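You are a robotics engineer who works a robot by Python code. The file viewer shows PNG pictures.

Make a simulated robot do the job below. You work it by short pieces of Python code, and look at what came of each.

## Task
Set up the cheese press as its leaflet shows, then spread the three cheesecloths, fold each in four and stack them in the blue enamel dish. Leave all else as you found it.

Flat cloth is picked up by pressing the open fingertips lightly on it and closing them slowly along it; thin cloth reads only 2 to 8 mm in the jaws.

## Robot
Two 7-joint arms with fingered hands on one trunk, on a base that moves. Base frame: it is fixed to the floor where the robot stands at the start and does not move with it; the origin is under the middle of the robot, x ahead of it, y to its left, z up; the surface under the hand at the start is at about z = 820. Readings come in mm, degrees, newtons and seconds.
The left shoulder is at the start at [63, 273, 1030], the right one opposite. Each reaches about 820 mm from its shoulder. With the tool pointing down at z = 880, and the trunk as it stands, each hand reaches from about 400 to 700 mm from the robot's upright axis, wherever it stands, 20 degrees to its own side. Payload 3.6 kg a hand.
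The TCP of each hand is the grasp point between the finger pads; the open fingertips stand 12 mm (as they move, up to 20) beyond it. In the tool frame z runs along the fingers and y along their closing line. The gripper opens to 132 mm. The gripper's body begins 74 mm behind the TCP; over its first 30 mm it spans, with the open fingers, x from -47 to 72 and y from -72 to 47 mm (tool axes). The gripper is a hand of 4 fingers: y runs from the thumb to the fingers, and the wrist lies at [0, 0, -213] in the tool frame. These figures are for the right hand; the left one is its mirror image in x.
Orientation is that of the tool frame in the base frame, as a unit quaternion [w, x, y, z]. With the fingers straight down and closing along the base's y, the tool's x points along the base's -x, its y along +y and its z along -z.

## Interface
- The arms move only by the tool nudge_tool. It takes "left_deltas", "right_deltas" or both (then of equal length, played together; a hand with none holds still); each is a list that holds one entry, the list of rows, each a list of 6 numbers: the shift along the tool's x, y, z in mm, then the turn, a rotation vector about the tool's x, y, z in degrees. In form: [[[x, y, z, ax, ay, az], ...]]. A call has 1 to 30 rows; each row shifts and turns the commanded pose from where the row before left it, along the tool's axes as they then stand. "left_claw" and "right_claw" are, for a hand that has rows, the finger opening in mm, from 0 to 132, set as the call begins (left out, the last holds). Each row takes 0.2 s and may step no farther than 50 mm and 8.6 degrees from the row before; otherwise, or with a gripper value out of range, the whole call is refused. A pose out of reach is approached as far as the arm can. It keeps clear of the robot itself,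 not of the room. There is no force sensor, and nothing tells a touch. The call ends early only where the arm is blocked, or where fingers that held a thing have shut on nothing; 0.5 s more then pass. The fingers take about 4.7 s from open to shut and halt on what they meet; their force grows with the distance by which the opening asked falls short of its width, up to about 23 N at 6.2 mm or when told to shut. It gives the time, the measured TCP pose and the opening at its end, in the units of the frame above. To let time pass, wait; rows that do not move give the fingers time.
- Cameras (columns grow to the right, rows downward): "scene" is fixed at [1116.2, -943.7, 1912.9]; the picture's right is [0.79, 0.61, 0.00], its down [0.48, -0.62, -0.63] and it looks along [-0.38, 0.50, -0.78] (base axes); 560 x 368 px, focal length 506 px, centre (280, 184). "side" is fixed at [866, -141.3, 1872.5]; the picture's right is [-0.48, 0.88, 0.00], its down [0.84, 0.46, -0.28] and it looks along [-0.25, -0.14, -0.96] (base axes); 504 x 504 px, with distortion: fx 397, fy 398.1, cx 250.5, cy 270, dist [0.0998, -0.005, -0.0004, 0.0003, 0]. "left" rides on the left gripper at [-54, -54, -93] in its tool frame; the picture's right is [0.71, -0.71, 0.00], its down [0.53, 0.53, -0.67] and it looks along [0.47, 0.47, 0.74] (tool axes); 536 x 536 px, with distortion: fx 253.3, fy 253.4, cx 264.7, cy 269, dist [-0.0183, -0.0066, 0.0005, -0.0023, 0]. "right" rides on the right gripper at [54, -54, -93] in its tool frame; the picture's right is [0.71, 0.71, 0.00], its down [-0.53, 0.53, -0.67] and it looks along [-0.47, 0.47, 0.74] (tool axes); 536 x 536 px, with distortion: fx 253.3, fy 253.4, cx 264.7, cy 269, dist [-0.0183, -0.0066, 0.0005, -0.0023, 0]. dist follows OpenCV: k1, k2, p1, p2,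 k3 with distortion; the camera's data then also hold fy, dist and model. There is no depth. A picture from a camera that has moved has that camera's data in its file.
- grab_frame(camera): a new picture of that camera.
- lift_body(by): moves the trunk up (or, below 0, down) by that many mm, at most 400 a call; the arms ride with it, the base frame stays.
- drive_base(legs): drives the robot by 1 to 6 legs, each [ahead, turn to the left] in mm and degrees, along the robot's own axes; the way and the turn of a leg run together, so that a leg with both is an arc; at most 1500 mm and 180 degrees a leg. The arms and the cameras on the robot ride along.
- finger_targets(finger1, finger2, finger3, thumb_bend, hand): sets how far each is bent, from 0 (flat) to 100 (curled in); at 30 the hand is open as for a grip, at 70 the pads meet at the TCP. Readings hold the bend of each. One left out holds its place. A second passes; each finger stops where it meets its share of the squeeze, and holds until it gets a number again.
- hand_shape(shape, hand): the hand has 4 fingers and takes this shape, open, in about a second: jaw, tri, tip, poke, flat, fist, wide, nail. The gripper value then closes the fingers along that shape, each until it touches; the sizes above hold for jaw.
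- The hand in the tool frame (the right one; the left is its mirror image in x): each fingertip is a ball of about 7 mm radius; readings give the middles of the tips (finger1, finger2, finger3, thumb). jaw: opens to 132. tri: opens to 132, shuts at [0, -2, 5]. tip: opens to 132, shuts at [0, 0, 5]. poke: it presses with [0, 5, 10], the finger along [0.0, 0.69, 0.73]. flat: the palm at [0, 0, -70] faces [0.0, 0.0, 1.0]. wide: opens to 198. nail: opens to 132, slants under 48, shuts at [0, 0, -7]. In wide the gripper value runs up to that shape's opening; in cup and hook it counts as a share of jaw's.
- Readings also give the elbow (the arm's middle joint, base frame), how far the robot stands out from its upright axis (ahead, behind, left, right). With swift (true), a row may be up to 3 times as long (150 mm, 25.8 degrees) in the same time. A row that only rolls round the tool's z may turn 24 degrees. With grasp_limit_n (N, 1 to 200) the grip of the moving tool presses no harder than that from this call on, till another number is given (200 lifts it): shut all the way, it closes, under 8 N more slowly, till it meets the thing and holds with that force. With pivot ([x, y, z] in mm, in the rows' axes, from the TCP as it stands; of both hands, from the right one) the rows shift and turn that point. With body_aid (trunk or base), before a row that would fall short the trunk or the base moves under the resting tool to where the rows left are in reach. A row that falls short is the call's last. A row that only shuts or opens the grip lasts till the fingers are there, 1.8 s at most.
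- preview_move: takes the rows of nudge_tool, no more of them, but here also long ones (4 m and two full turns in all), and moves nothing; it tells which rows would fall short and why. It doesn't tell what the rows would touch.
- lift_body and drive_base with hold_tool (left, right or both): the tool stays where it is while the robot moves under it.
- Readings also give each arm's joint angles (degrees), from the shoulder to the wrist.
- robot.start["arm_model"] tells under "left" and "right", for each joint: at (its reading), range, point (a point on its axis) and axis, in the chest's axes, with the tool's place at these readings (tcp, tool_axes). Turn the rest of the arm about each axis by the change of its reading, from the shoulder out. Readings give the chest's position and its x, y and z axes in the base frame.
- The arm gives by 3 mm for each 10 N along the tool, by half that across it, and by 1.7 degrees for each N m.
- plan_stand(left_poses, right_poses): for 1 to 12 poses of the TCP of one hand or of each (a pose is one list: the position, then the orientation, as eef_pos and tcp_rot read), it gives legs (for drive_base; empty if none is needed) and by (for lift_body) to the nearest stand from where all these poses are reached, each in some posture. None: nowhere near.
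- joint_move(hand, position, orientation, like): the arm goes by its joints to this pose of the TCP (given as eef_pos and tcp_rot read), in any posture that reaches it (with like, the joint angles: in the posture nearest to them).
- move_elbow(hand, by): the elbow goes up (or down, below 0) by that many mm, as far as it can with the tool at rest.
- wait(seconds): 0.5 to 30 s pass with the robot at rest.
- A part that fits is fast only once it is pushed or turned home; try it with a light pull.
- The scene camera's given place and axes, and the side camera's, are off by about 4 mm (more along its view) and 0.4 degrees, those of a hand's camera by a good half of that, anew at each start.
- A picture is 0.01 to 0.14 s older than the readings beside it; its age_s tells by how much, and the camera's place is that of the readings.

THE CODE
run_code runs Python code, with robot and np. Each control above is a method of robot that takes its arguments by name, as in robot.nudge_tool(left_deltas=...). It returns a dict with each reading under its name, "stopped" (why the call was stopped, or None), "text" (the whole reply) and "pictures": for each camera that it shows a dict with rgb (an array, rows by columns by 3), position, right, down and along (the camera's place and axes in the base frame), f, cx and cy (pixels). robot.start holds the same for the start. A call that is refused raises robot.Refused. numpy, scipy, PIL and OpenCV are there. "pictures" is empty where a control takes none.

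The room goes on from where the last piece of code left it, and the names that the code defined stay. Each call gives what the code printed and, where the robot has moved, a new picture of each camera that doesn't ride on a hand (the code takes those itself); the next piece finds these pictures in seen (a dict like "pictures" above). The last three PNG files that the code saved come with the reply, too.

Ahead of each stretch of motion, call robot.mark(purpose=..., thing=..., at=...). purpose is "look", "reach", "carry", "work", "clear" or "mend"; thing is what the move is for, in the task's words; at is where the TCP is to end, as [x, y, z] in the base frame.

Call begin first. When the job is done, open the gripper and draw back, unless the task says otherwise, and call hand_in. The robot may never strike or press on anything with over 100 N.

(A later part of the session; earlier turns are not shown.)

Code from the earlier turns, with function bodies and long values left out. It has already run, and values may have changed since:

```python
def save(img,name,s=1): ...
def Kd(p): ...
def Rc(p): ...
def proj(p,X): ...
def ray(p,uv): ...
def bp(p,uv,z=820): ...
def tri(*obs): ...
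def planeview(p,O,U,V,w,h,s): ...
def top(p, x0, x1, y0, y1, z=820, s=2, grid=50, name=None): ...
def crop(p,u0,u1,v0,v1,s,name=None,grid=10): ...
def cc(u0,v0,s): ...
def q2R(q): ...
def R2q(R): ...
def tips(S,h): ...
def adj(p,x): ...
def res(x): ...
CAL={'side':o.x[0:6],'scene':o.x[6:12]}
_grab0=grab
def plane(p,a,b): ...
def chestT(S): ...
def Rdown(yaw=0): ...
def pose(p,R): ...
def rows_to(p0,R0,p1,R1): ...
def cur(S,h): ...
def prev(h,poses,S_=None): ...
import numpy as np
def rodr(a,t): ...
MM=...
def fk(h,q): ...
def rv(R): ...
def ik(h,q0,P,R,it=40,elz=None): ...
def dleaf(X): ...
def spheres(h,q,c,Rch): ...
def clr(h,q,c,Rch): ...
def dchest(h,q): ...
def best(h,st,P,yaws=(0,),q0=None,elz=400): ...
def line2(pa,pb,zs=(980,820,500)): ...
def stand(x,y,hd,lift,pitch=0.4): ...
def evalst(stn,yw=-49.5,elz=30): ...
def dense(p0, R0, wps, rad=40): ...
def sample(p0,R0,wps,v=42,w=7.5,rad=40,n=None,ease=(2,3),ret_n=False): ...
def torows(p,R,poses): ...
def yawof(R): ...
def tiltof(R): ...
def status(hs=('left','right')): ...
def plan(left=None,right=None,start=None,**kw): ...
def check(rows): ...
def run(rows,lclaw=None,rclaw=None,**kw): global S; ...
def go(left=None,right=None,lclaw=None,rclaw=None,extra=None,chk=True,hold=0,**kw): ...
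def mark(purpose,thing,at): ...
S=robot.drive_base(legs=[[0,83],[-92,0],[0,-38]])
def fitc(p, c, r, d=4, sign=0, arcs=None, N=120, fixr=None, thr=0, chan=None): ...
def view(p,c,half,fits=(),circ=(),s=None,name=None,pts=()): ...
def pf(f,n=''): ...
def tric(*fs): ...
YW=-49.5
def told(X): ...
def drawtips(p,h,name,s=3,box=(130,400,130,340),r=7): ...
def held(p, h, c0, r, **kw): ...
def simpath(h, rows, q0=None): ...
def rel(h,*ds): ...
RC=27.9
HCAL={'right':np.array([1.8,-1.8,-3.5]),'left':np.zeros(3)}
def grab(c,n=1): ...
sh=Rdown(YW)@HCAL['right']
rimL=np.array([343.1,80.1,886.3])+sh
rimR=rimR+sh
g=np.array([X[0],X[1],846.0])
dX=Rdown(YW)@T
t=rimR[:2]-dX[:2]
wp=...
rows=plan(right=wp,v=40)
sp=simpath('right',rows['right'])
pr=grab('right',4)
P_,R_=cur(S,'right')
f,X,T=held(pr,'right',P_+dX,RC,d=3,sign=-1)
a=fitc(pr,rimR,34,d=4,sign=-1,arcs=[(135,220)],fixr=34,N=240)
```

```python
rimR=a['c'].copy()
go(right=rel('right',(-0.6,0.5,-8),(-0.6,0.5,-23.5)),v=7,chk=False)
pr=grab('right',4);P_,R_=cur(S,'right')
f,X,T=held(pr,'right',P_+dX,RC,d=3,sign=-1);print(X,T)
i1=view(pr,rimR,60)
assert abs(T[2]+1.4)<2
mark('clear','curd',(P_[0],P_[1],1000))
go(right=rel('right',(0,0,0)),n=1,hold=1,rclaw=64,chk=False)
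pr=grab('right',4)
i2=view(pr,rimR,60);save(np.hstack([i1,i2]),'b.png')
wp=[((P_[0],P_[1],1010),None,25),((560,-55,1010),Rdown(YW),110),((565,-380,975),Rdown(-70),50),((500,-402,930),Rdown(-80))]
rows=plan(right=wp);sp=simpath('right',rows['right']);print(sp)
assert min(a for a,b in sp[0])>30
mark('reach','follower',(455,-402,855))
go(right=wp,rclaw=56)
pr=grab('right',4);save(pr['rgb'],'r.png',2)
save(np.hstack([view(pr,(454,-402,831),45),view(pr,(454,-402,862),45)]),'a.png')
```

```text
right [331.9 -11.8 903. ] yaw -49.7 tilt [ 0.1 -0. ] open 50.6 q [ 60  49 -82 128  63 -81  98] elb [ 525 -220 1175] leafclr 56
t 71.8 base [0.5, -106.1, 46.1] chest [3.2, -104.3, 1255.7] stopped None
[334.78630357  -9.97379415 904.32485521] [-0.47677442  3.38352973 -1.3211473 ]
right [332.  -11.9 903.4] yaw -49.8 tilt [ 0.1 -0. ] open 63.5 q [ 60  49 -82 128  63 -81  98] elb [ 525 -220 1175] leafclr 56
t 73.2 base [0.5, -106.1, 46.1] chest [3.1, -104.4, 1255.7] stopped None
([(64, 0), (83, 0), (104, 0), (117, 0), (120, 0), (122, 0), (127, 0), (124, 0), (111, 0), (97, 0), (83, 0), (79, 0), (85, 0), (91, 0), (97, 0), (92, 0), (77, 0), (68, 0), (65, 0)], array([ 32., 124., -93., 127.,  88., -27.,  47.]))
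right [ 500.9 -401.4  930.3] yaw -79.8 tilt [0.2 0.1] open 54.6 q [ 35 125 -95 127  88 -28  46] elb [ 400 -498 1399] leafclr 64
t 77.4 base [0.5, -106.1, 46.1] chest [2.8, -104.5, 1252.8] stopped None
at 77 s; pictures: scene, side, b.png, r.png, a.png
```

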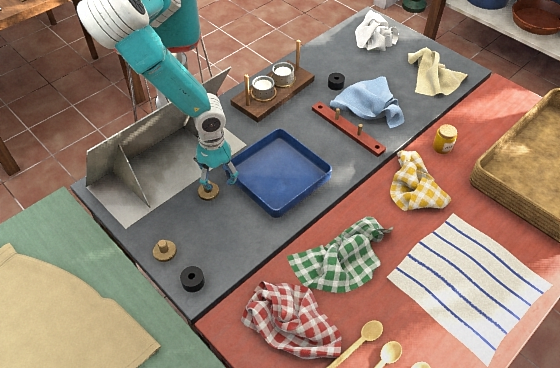

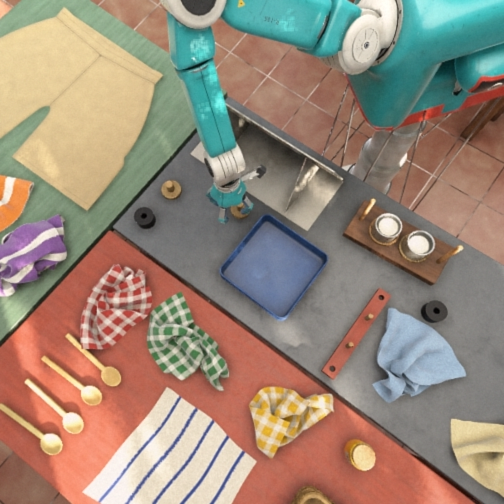

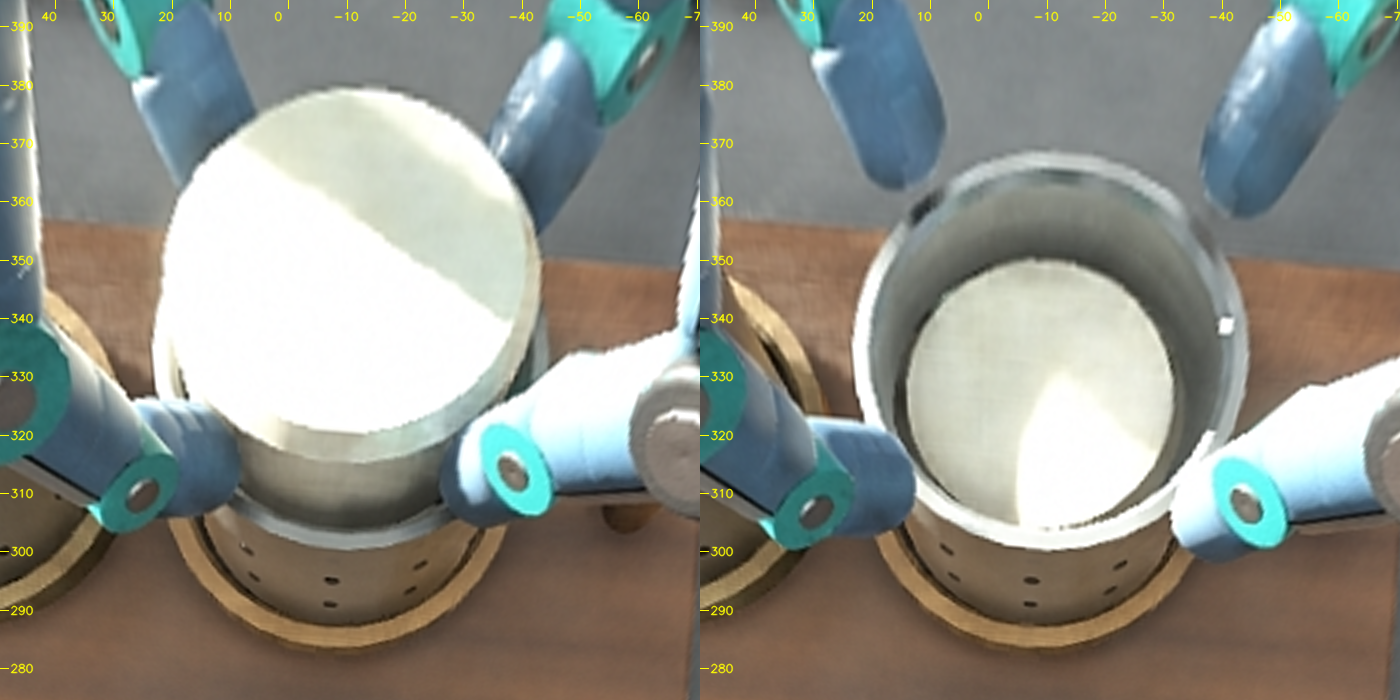

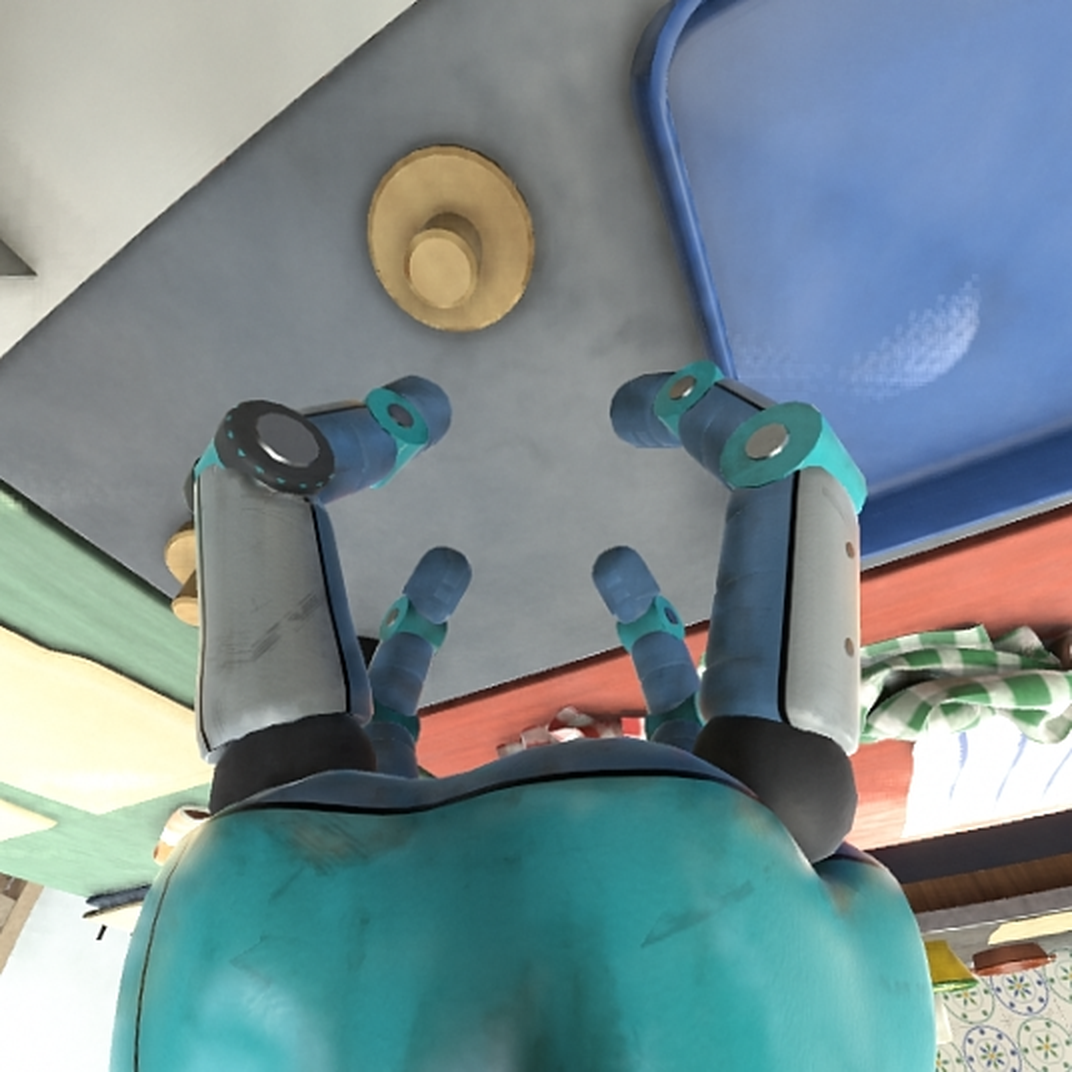

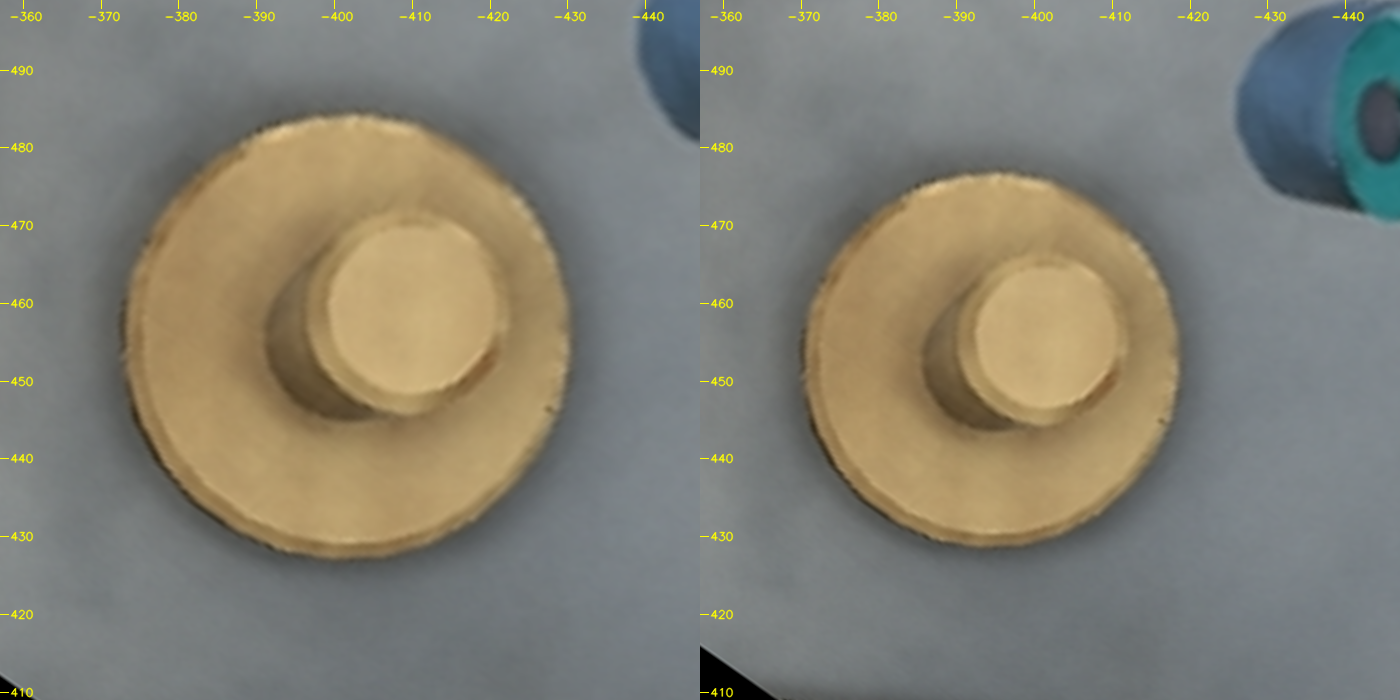

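```python
WOOD=(1,0,-1)
f=fitc(pr,(455.6,-401.6,830),28.5,d=2,sign=-1,chan=WOOD);pf(f)
g=np.array([455.3,-400.8,854.0])
wp=[((g[0],g[1],895),Rdown(-80),20),(g,None)]
rows=plan(right=wp,v=25);sp=simpath('right',rows['right']);print(sp)
assert min(a for a,b in sp[0])>20
go(right=wp,v=25)
pr=grab('right',4)
f=fitc(pr,(455.6,-401.6,830),28.5,d=4,sign=-1,chan=WOOD);pf(f)
i1=view(pr,f['c'],45,[f])
P_,R_=cur(S,'right');assert np.linalg.norm((f['c']-P_)[:2])<5
go(right=rel('right',(0,0,0)),n=1,hold=2,rclaw=0,extra=dict(grasp_limit_n=8),chk=False)
print(S['right_fingertips'])
pr=grab('right',4);save(pr['rgb'],'r.png',2)
f=fitc(pr,f['c'],28.5,d=5,sign=-1,chan=WOOD);pf(f)
save(np.hstack([i1,view(pr,f['c'],45,[f])]),'a.png')
```

```text
[ 455.7 -401.8  830. ] r 28.67 inl 120/120
([(62, 0), (56, 0), (49, 0), (36, 0), (34, 0), (35, 0), (36, 0)], array([  31.,  111., -105.,  127.,   47.,  -22.,   85.]))
right [ 455.1 -401.   854.4] yaw -80.1 tilt [-0.2 -0. ] open 54.6 q [  31  112 -104  127   48  -22   84] elb [ 440 -490 1344] leafclr 35
t 79.2 base [0.5, -106.1, 46.1] chest [2.9, -104.5, 1252.8] stopped None
 [ 455.7 -400.1  830. ] r 28.68 inl 81/120
right [ 455.1 -401.2  854.7] yaw -80.2 tilt [-0.1 -0.1] open 12.2 q [  31  112 -104  127   48  -22   84] elb [ 440 -490 1344] leafclr 35
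t 81.6 base [0.5, -106.1, 46.1] chest [2.9, -104.5, 1252.8] stopped None
[[15.3, 0.8, 6.7], [-0.3, 18.5, 5.4], [-15.1, 0.1, 5.3], [-0.3, -12.6, 6.6]]
 [ 457.8 -401.   830. ] r 26.79 inl 55/120
at 82 s; pictures: scene, side, r.png, a.png
```

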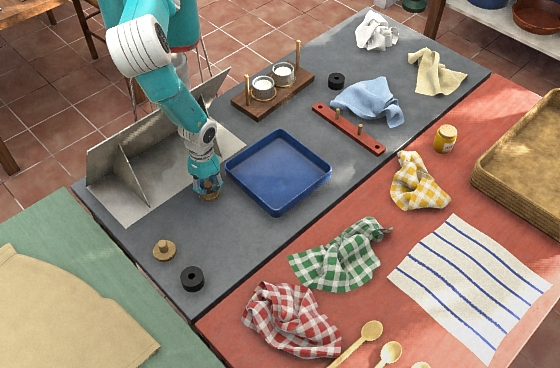

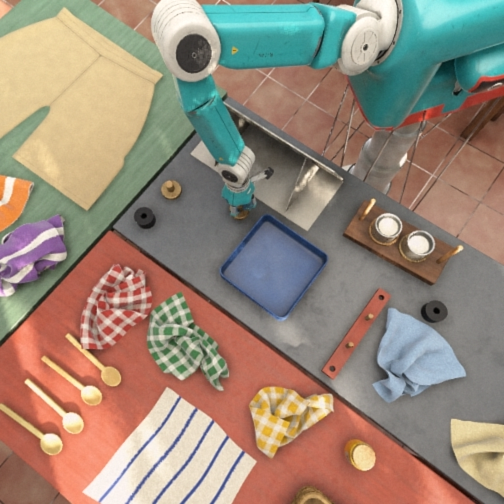

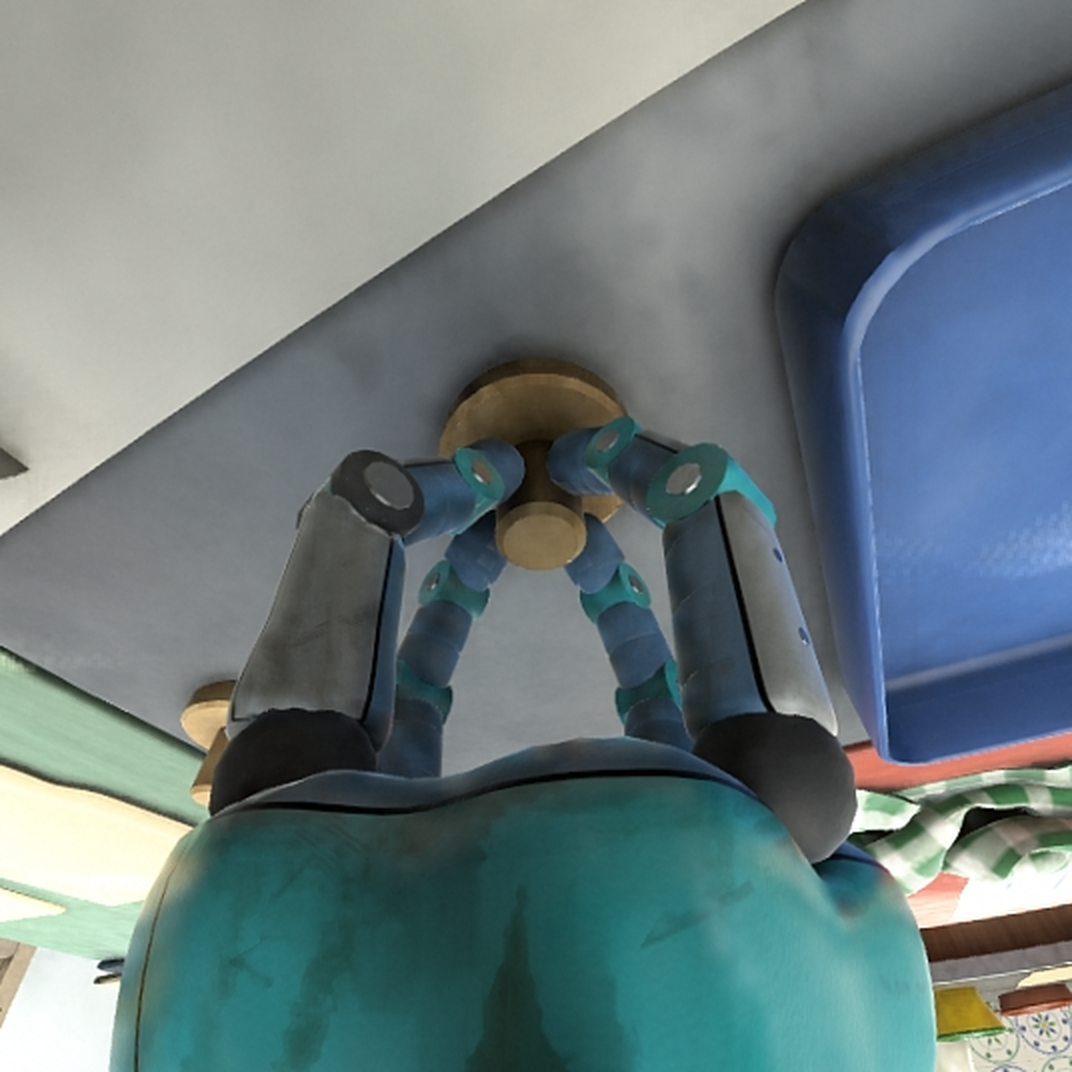

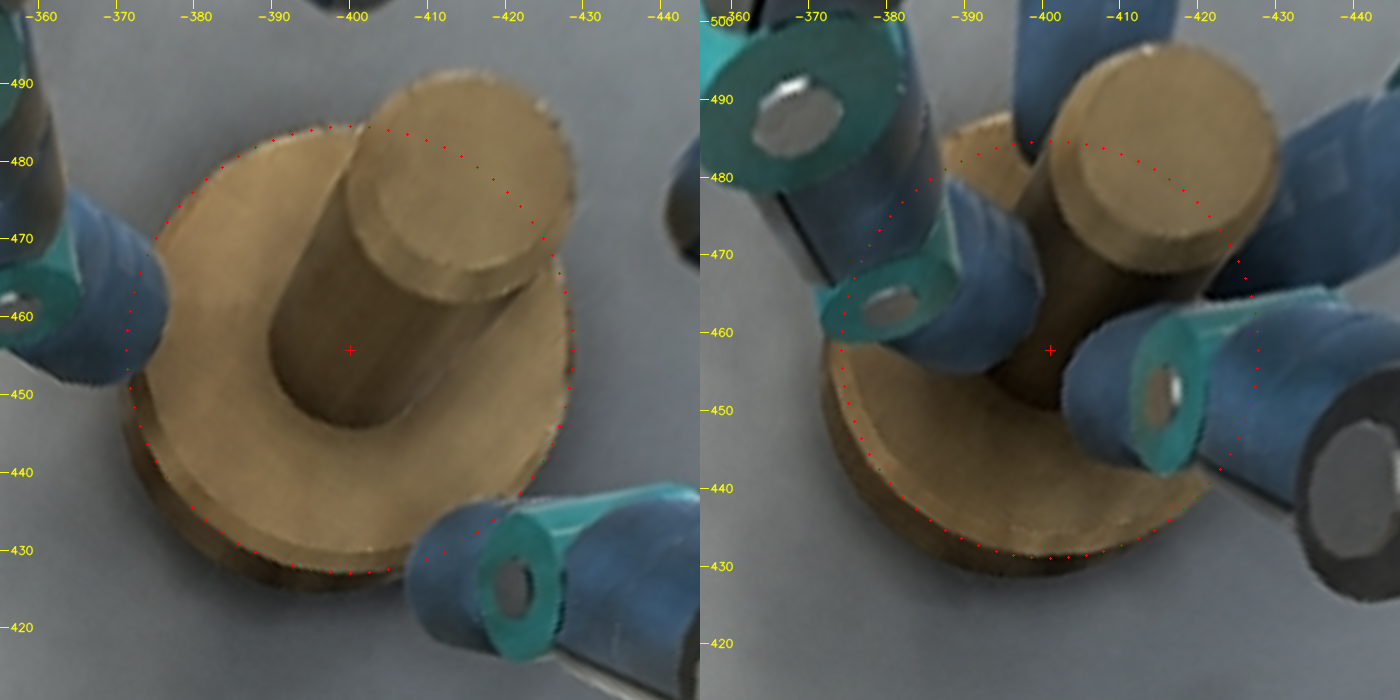

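```python
P_,R_=cur(S,'right')
f=fitc(pr,(459.2,-401,830),28.6,d=1.5,sign=-1,chan=WOOD,arcs=[(85,215)],fixr=28.6);pf(f)
T=R_.T@(f['c']-P_);print(T)
dX=Rdown(YW)@T;t=rimL[:2]-dX[:2]
wp=[((P_[0]+3,P_[1],900),None,25),((565,-380,965),Rdown(-70),50),((555,-20,1015),Rdown(YW),110),((t[0],t[1],1015),Rdown(YW),25),((t[0],t[1],937),None)]
rows=plan(right=wp,v=40);sp=simpath('right',rows['right']);print(sp)
assert min(a for a,b in sp[0])>20
mark('carry','follower',(t[0],t[1],910))
go(right=wp,v=40)
pr=grab('right',4);save(pr['rgb'],'r.png',2)
P_,R_=cur(S,'right');X=P_+R_@T
a=fitc(pr,rimL,34,d=4,sign=-1,arcs=[(135,220)],fixr=34,N=240);pf(a);print(X)
save(np.hstack([view(pr,rimL,50,[a]),view(pr,X,45,circ=[(X,28.6),(X-[0,0,8],28.6),(X+[0,0,31],11)])]),'a.png')
```

```text
[ 459.9 -401.1  830. ] r 28.60 inl 41/43
[-0.74024554  4.79499831 24.69366624]
([(35, 0), (45, 0), (61, 0), (77, 0), (94, 0), (96, 0), (90, 0), (83, 0), (77, 0), (79, 0), (93, 0), (114, 0), (124, 0), (121, 0), (119, 0), (117, 0), (113, 0), (109, 0), (105, 0), (97, 0), (85, 0), (78, 0), (74, 0)], array([ 67.,  39., -77., 112.,  73., -85.,  92.]))
right [335.8  76.9 935.6] yaw -49.4 tilt [-0.3  0.1] open 12.5 q [ 69  40 -79 113  74 -82  93] elb [ 511 -150 1197] leafclr 81
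t 86.7 base [0.5, -106.1, 46.1] chest [3.3, -104.5, 1253.7] stopped None
 [340.9  80.2 889.8] r 34.00 inl 57/57
[339.78945859  79.51766755 910.89070699]
at 87 s; pictures: scene, side, r.png, a.png
```

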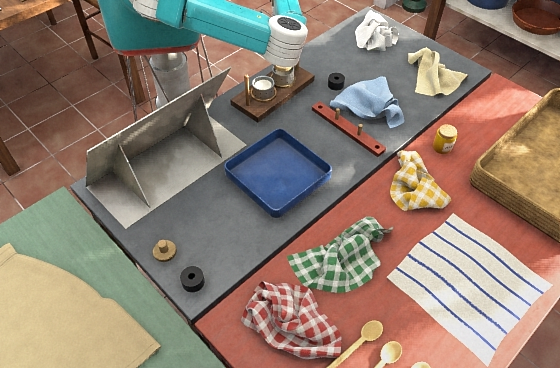

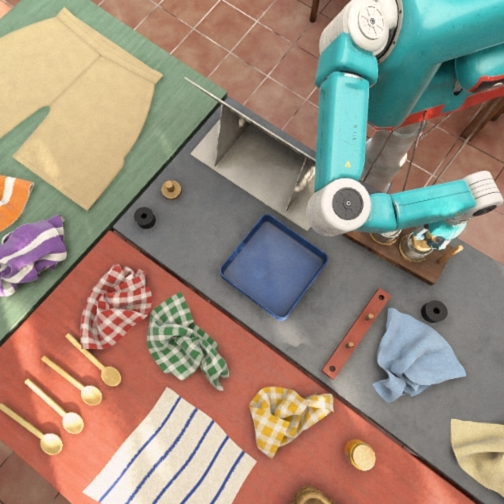

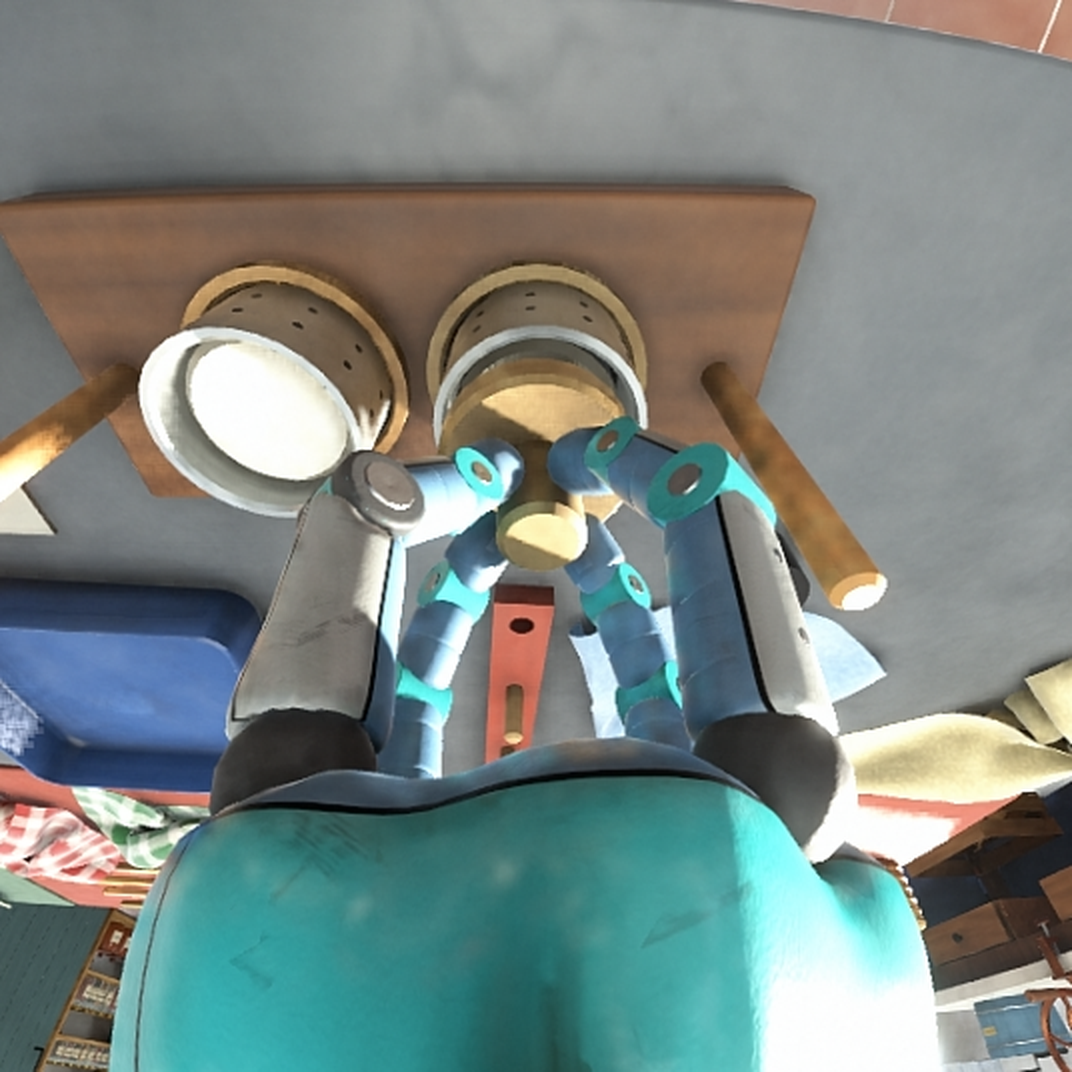

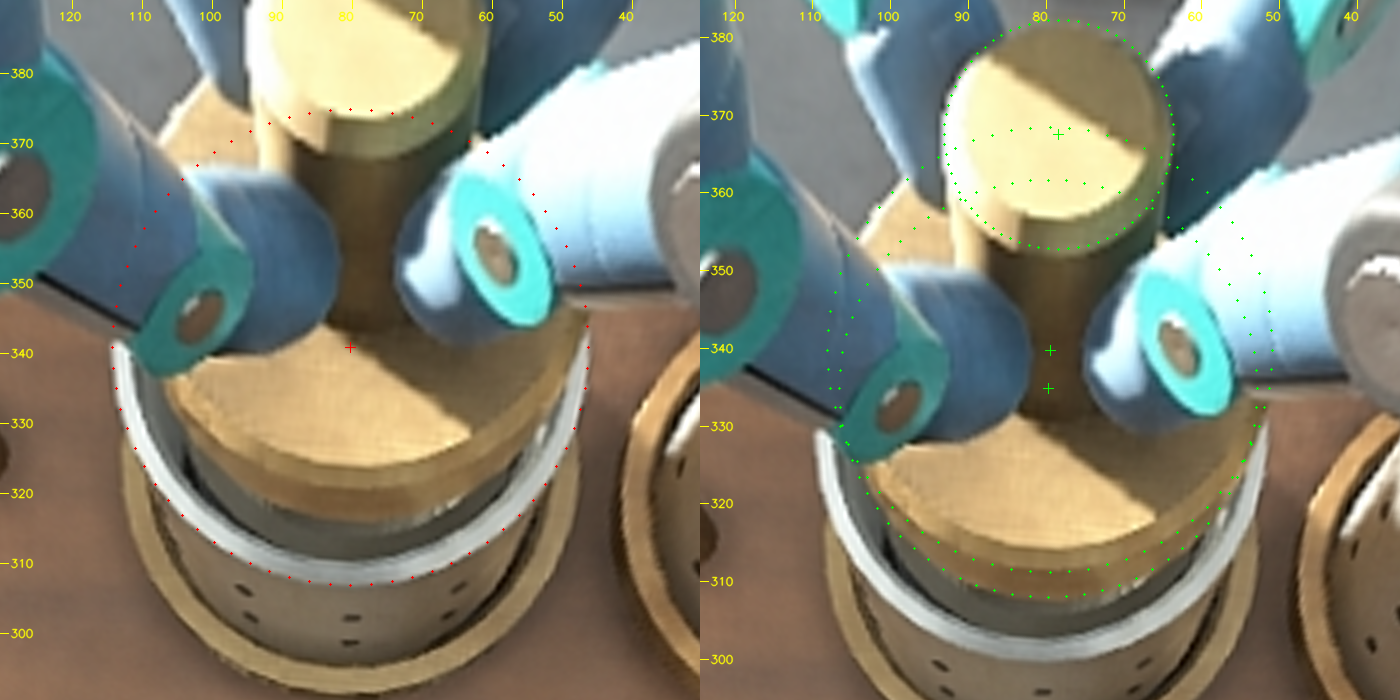

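```python
rimL=a['c'].copy();d=rimL-X
go(right=rel('right',(d[0],d[1],-7),(d[0],d[1],913-P_[2])),v=6,chk=False)
pr=grab('right',4);P_,R_=cur(S,'right');X=P_+R_@T
save(np.hstack([view(pr,rimL,50,circ=[(rimL,34)]),view(pr,X,45,circ=[(X,28.6),(X+[0,0,31],11)])]),'a.png')
```

```text
right [336.6  78.2 914.5] yaw -49.3 tilt [-0.2  0.2] open 11.8 q [ 67  39 -81 111  71 -80  92] elb [ 508 -151 1184] leafclr 74
t 88.4 base [0.5, -106.1, 46.1] chest [3.1, -104.5, 1253.7] stopped None
at 88 s; pictures: scene, side, a.png
```

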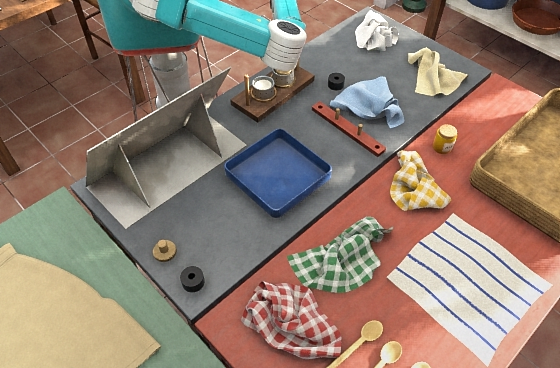

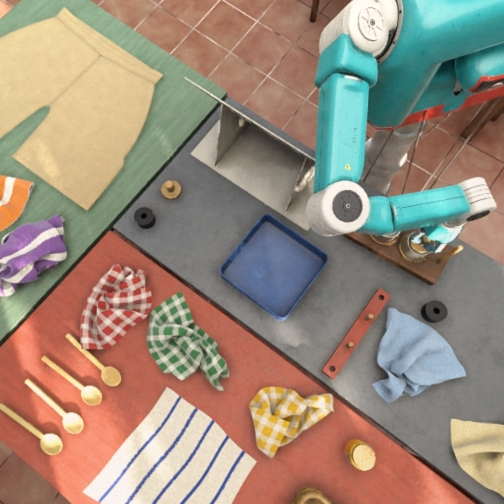

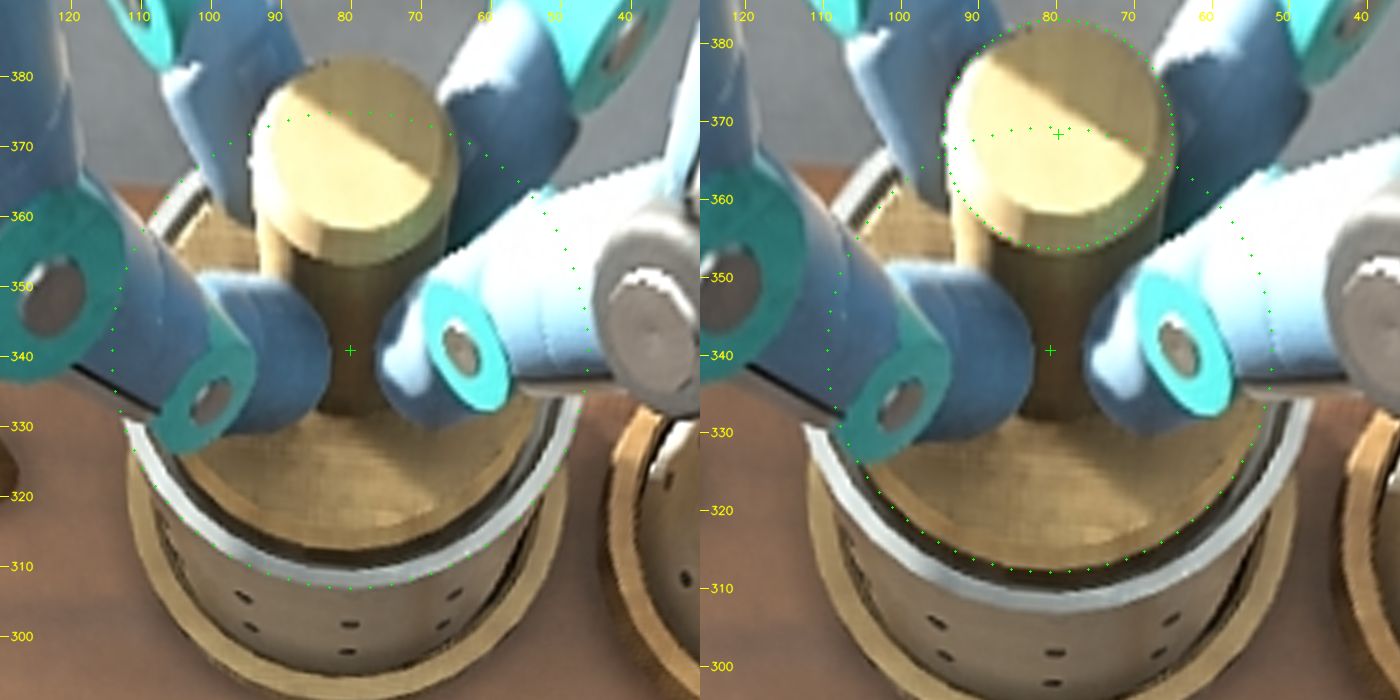

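```python
mark('clear','follower',(P_[0],P_[1],1000))
go(right=rel('right',(0,0,0)),n=1,hold=2,rclaw=50,chk=False)
pr=grab('right',4)
k=fitc(pr,X+[0,0,31],11,d=2,sign=-1,chan=WOOD);pf(k,'knob')
save(np.hstack([view(pr,rimL,50,circ=[(rimL,34)]),view(pr,X,45,circ=[(X,28.6),(X+[0,0,31],11)])]),'b.png')
wp=[((P_[0],P_[1],1010),None,25),((560,-20,1015),Rdown(YW),110),((570,-480,985),Rdown(-55),80),((510,-604,930),Rdown(-60))]
rows=plan(right=wp+[((499,-605,890),None),((499,-605,854),None)]);sp=simpath('right',rows['right']);print(sp,check(rows))
assert min(a for a,b in sp[0])>30
mark('reach','follower',(499,-605,855))
go(right=wp)
pr=grab('right',4);save(pr['rgb'],'r.png',2)
f=fitc(pr,(499,-605,830),28.6,d=7,sign=-1,chan=WOOD);pf(f)
view(pr,f['c'],45,[f],name='a.png');
```

```text
right [337.1  78.3 914. ] yaw -49.4 tilt [-0.2  0.2] open 49.8 q [ 67  39 -81 111  71 -80  92] elb [ 507 -150 1184] leafclr 74
t 90.1 base [0.5, -106.1, 46.1] chest [3.2, -104.4, 1253.7] stopped None
knob [341.9  79.6 920.8] r 10.34 inl 89/120
([(79, 0), (90, 0), (105, 0), (112, 0), (117, 0), (120, 0), (122, 0), (124, 0), (127, 0), (123, 0), (100, 0), (83, 0), (80, 0), (86, 0), (91, 0), (96, 0), (102, 0), (107, 0), (108, 0), (105, 0), (98, 0), (90, 0), (89, 0), (98, 4), (102, 15), (103, 21)], array([  54.,  113., -145.,   94.,  162.,  -15.,  -61.])) (True, 'every row is in reach')
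right [ 511.3 -604.3  932.8] yaw -59.9 tilt [-0.1 -0.1] open 49.8 q [  58  129 -134   95  142  -30  -50] elb [ 362 -529 1384] leafclr 85
t 95.3 base [0.5, -106.1, 46.1] chest [2.7, -104.7, 1251.1] stopped None
 [ 498.7 -606.6  830. ] r 28.99 inl 120/120
at 95 s; pictures: scene, side, b.png, r.png, a.png
```

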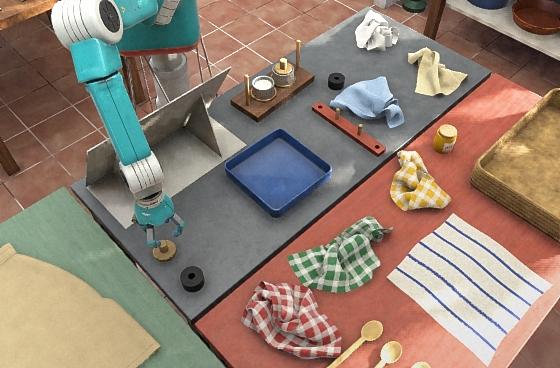

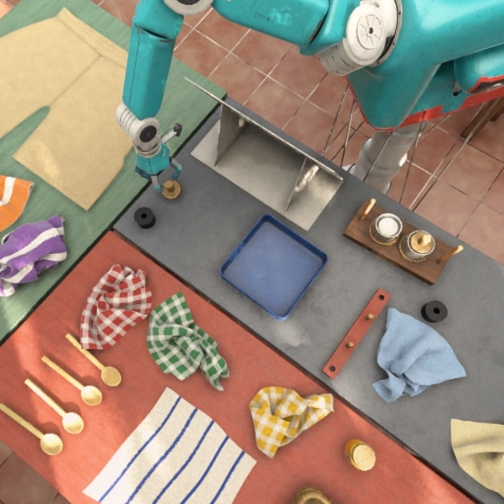

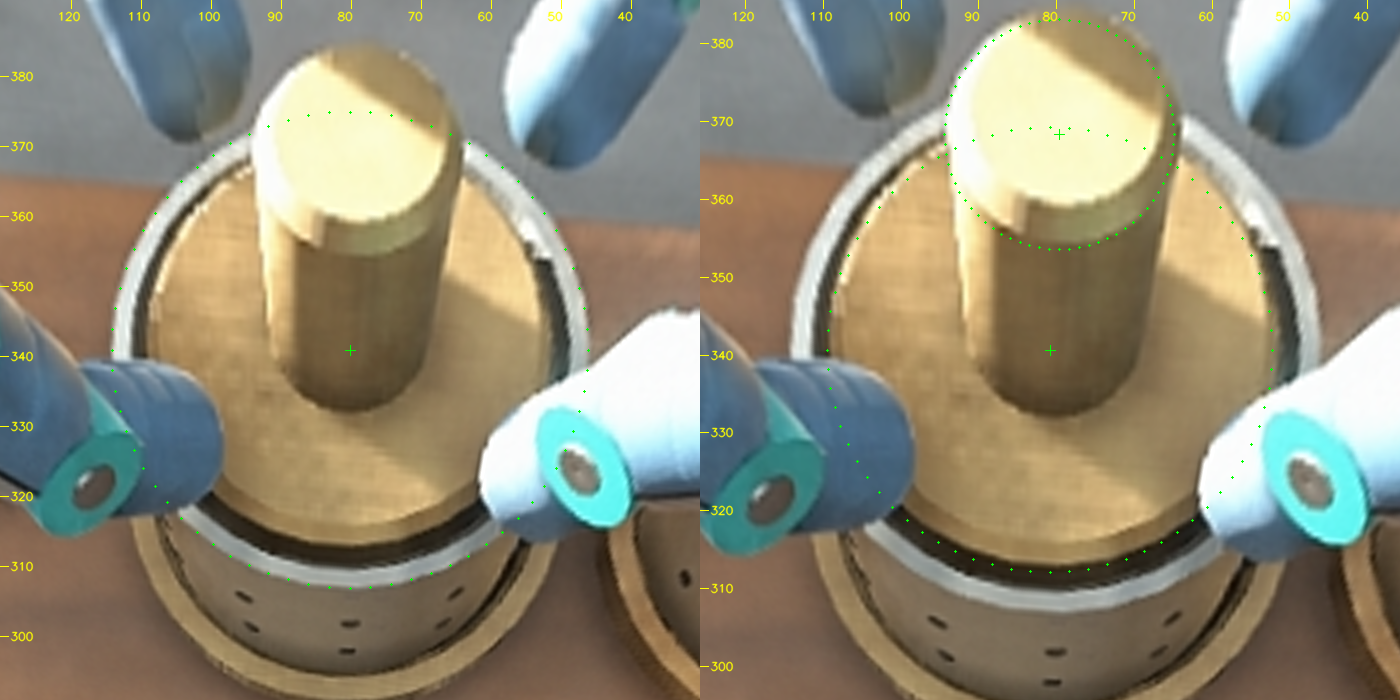

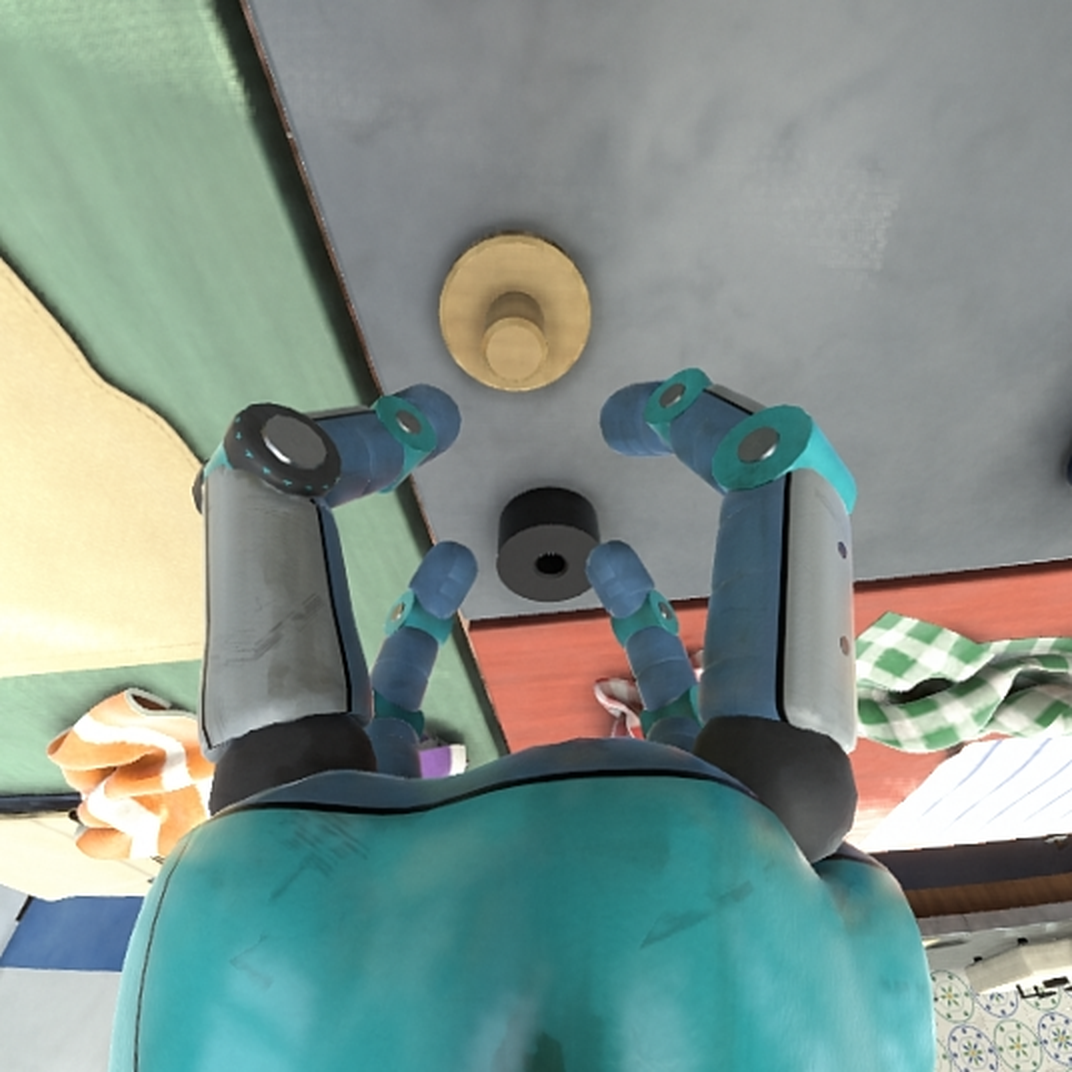

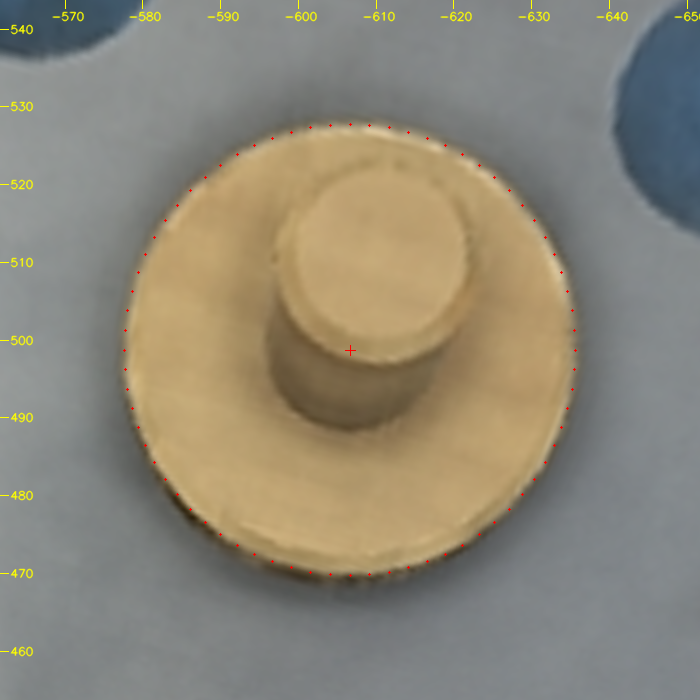

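```python
g=np.array([498.2,-606,855.0])-Rdown(-60)@np.array([-0.5,2.5,0])
go(right=[((g[0],g[1],895),Rdown(-60),20),(g,None)],v=25)
pr=grab('right',4)
f,X,T=held(pr,'right',(498.2,-606,831),28.65,d=6,sign=-1,chan=WOOD,arcs=[(200,300),(20,130)]);pf(f);print(X,T)
i1=view(pr,f['c'],45,[f])
P_,R_=cur(S,'right');assert np.linalg.norm((f['c']-P_)[:2])<7
go(right=rel('right',(0,0,0)),n=1,hold=2,rclaw=0,extra=dict(grasp_limit_n=8),chk=False)
pr=grab('right',4);save(pr['rgb'],'r.png',2);P_,R_=cur(S,'right')
c0=P_+R_@np.array([-0.7,4.8,0]);c0[2]=X[2]
f=fitc(pr,c0,28.6,d=2,sign=-1,chan=WOOD,arcs=[(105,235)],fixr=28.6);pf(f)
T=R_.T@(f['c']-P_);print(T);X=f['c']
save(np.hstack([i1,view(pr,X,45,circ=[(X,28.6),(X-[0,0,8],28.6),(X+[0,0,31],11)])]),'a.png')
```

```text
NOT MOVED: right hand would fall short: row 4, 5, 6 (row 4: joint 3, 5 at its end (1 is at the shoulder); short by 17.0 mm and 0.0 degrees; another posture of the arm reaches the last pose; with body_aid the robot looks for a place from which the rows are in reach)
Traceback (most recent call last):
  File "code44", line 3, in <module>
    go(right=[((g[0],g[1],895),Rdown(-60),20),(g,None)],v=25)
    ~~^^^^^^^^^^^^^^^^^^^^^^^^^^^^^^^^^^^^^^^^^^^^^^^^^^^^^^^
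  File "code17", line 84, in go
    if not ok: print('NOT MOVED:',t);raise RuntimeError('preview failed')
                                     ^^^^^^^^^^^^^^^^^^^^^^^^^^^^^^^^^^^^
RuntimeError: preview failed
at 95 s; pictures: scene, side
```

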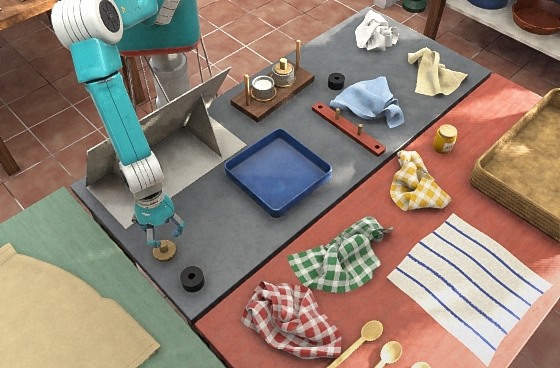

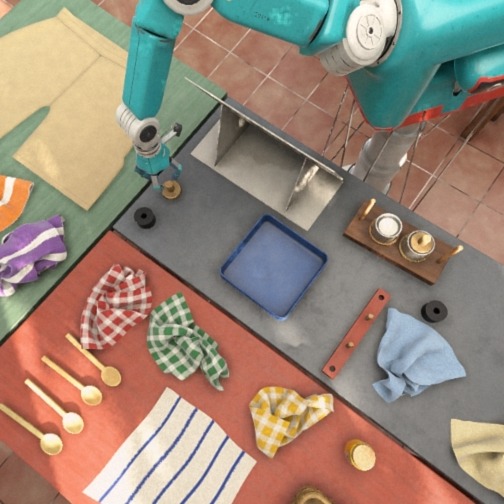

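```python
def selfmotion(h,q,P,R,steps=40,ds=4.):
    c,Rch=chestT(S);Pc=Rch.T@(np.array(P,float)-c);Rc_=Rch.T@R;rg=MM[h]['rg'];out=[]
    q0,e=ik(h,q,Pc,Rc_,it=80)
    if e>1: return None
    for sg in(1,-1):
        q=q0.copy();prevn=None;L=[]
        for i in range(steps):
            p,Rt,pts,axs=fk(h,q);J=np.r_[np.cross(axs,p-pts).T,200*axs.T];n=np.linalg.svd(J)[2][-1]
            if prevn is None: n=n*sg*np.sign(n[0] if abs(n[0])>1e-3 else 1)
            elif n@prevn<0:n=-n
            prevn=n;qq=q+ds*n
            if (qq<rg[:,0]+2).any() or (qq>rg[:,1]-2).any(): break
            q,e=ik(h,qq,Pc,Rc_)
            if e>1:break
            L.append(q)
        out=L[::-1]+[q0] if sg==1 else out+L
    return [(q,c+Rch@fk(h,q)[2][3],clr(h,q,c,Rch)) for q in out]
def show(L,k=4):
    if L is None: print('none');return
    for q,e,cl in L[::k]+[L[-1]]: print(np.round(q).astype(int),np.round(e).astype(int),round(cl))
P_,R_=cur(S,'right')
print('hover');show(selfmotion('right',S['right_joint angles'],P_,R_,steps=60),6)
for s in([20,110,-100,95,140,-15,-40],[20,110,-100,95,-20,15,100]):
    print('grasp');show(selfmotion('right',s,g,Rdown(-60),steps=60),6)
print('weight')
for s in([20,100,-100,50,140,-35,-40],[20,100,-100,50,-20,35,100]):
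    print('grasp');show(selfmotion('right',s,(612,-622,842),Rdown(-60),steps=60),6)
```

```text
hover
[  88  144 -142   93  107  -48  -32] [ 293 -569 1332] 86
[  76  136 -141   94  122  -38  -38] [ 326 -552 1362] 86
[  62  131 -137   94  137  -32  -47] [ 355 -534 1379] 86
[  49  127 -130   95  151  -28  -57] [ 377 -519 1387] 86
[  39  125 -124   95  160  -27  -63] [ 388 -510 1390] 86
grasp
none
grasp
[  46  109 -145   90   23   20   81] [ 441 -494 1329] 99
[  30  109 -127   91   21   20   83] [ 439 -497 1330] 98
[  13  110 -110   91   21   20   84] [ 437 -498 1330] 98
[ -4 110 -93  91  21  20  84] [ 436 -500 1330] 98
[-20 110 -76  91  21  19  85] [ 435 -501 1330] 97
[-37 109 -59  91  20  19  86] [ 433 -502 1331] 97
[-54 109 -42  90  19  19  88] [ 431 -504 1331] 97
[-62 109 -33  90  17  19  89] [ 429 -506 1331] 96
weight
grasp
[-10  96 -68  58 162 -40 -60] [ 439 -510 1259] 112
[-22  94 -51  58 152 -41 -55] [ 428 -521 1254] 111
[-31  91 -34  57 140 -44 -49] [ 414 -533 1246] 99
[-37  86 -17  57 126 -48 -44] [ 398 -545 1233] 82
[-39  79  -2  56 110 -55 -39] [ 379 -555 1213] 57
[-38  72  12  57  95 -63 -37] [ 361 -560 1185] 25
[-34  64  25  57  79 -72 -38] [ 347 -556 1151] -10
[-29  57  38  57  64 -81 -41] [ 340 -543 1115] -46
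[-22  50  50  58  48 -88 -46] [ 342 -521 1083] -72
[-14  46  63  58  32 -94 -53] [ 353 -494 1058] -59
[ -6  42  75  58  16 -98 -62] [ 370 -463 1042] -44
[ -4  42  77  58  13 -99 -63] [ 374 -458 1040] -46
grasp
[  40   92 -143   57   25   41   95] [ 483 -459 1256] 113
[  30   95 -127   58   13   39  102] [ 472 -473 1260] 114
[  19   96 -109   58    3   39  107] [ 462 -486 1261] 114
[  6  97 -92  58  -6  39 113] [ 452 -496 1261] 114
[ -6  96 -74  58 -15  39 118] [ 443 -507 1260] 113
[-18  95 -56  58 -25  41 123] [ 432 -517 1256] 111
[-28  92 -39  57 -36  43 129] [ 419 -529 1250] 104
[-35  88 -22  57 -50  47 135] [ 403 -541 1238] 88
[-39  82  -7  57 -65  53 139] [ 385 -552 1220] 65
[-39  74   8  57 -80  60 142] [ 366 -559 1194] 36
[-36  66  21  57 -96  69 143] [ 350 -559 1162] 1
[ -31   59   34   57 -111   78  140] [ 341 -548 1126] -35
[ -24   52   46   58 -127   86  136] [ 340 -529 1092] -67
[ -20   49   53   58 -135   90  133] [ 343 -516 1077] -74
at 95 s; pictures: none, as the robot has not moved
```

```python
for s in([70,140,-135,90,120,-40,-38],[-30,130,-40,90,140,-30,-40],[-50,120,-20,90,140,-30,-40]):
    print('grasp');show(selfmotion('right',s,g,Rdown(-60),steps=60),4)
for z in(910,890,870):
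    print(z);show(selfmotion('right',[70,140,-135,90,120,-40,-38],(g[0],g[1],z),Rdown(-60),steps=60),8)
```

```text
grasp
none
grasp
none
grasp
none
910
[  64  128 -144   94  143  -26  -53] [ 365 -533 1370] 84
[  50  123 -136   95  161  -23  -66] [ 388 -517 1376] 84
890
none
870
none
at 95 s; pictures: none, as the robot has not moved
```

```python
go(right=[((g[0],g[1],920),Rdown(-60))],v=15)
S=robot.lift_body(by=float(round(g[2]-S['right_eef_pos'][2])));status()
pr=grab('right',4)
f,X,T=held(pr,'right',(498.2,-606,831),28.65,d=6,sign=-1,chan=WOOD,arcs=[(200,300),(20,130)]);pf(f);print(X,T)
view(pr,f['c'],45,[f],name='a.png');
```

```text
right [ 495.1 -606.7  920. ] yaw -59.9 tilt [-0.1 -0.2] open 49.8 q [  60  129 -139   96  143  -27  -52] elb [ 361 -531 1380] leafclr 77
t 96.5 base [0.5, -106.1, 46.1] chest [2.7, -104.7, 1251.1] stopped None
left [ 130.   359.5 1167.1] yaw 59.8 tilt [0.3 0. ] open 131.8 q [ 89  61 -52 103 -74 110 -11] elb [-133  422 1274] leafclr 560
right [ 495.  -607.   855.3] yaw -59.9 tilt [ 0.3 -0. ] open 49.8 q [  74  136 -145   95  126  -33  -42] elb [ 331 -548 1302] leafclr 66
t 97.9 base [0.5, -106.1, 46.1] chest [4.0, -103.2, 1188.3] stopped None
 [ 500.1 -606.9  831. ] r 29.03 inl 48/71
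[ 498.99617145 -606.60270212  832.59201736] [-1.6041839   3.57182887 22.72549977]
at 98 s; pictures: scene, side, a.png
```

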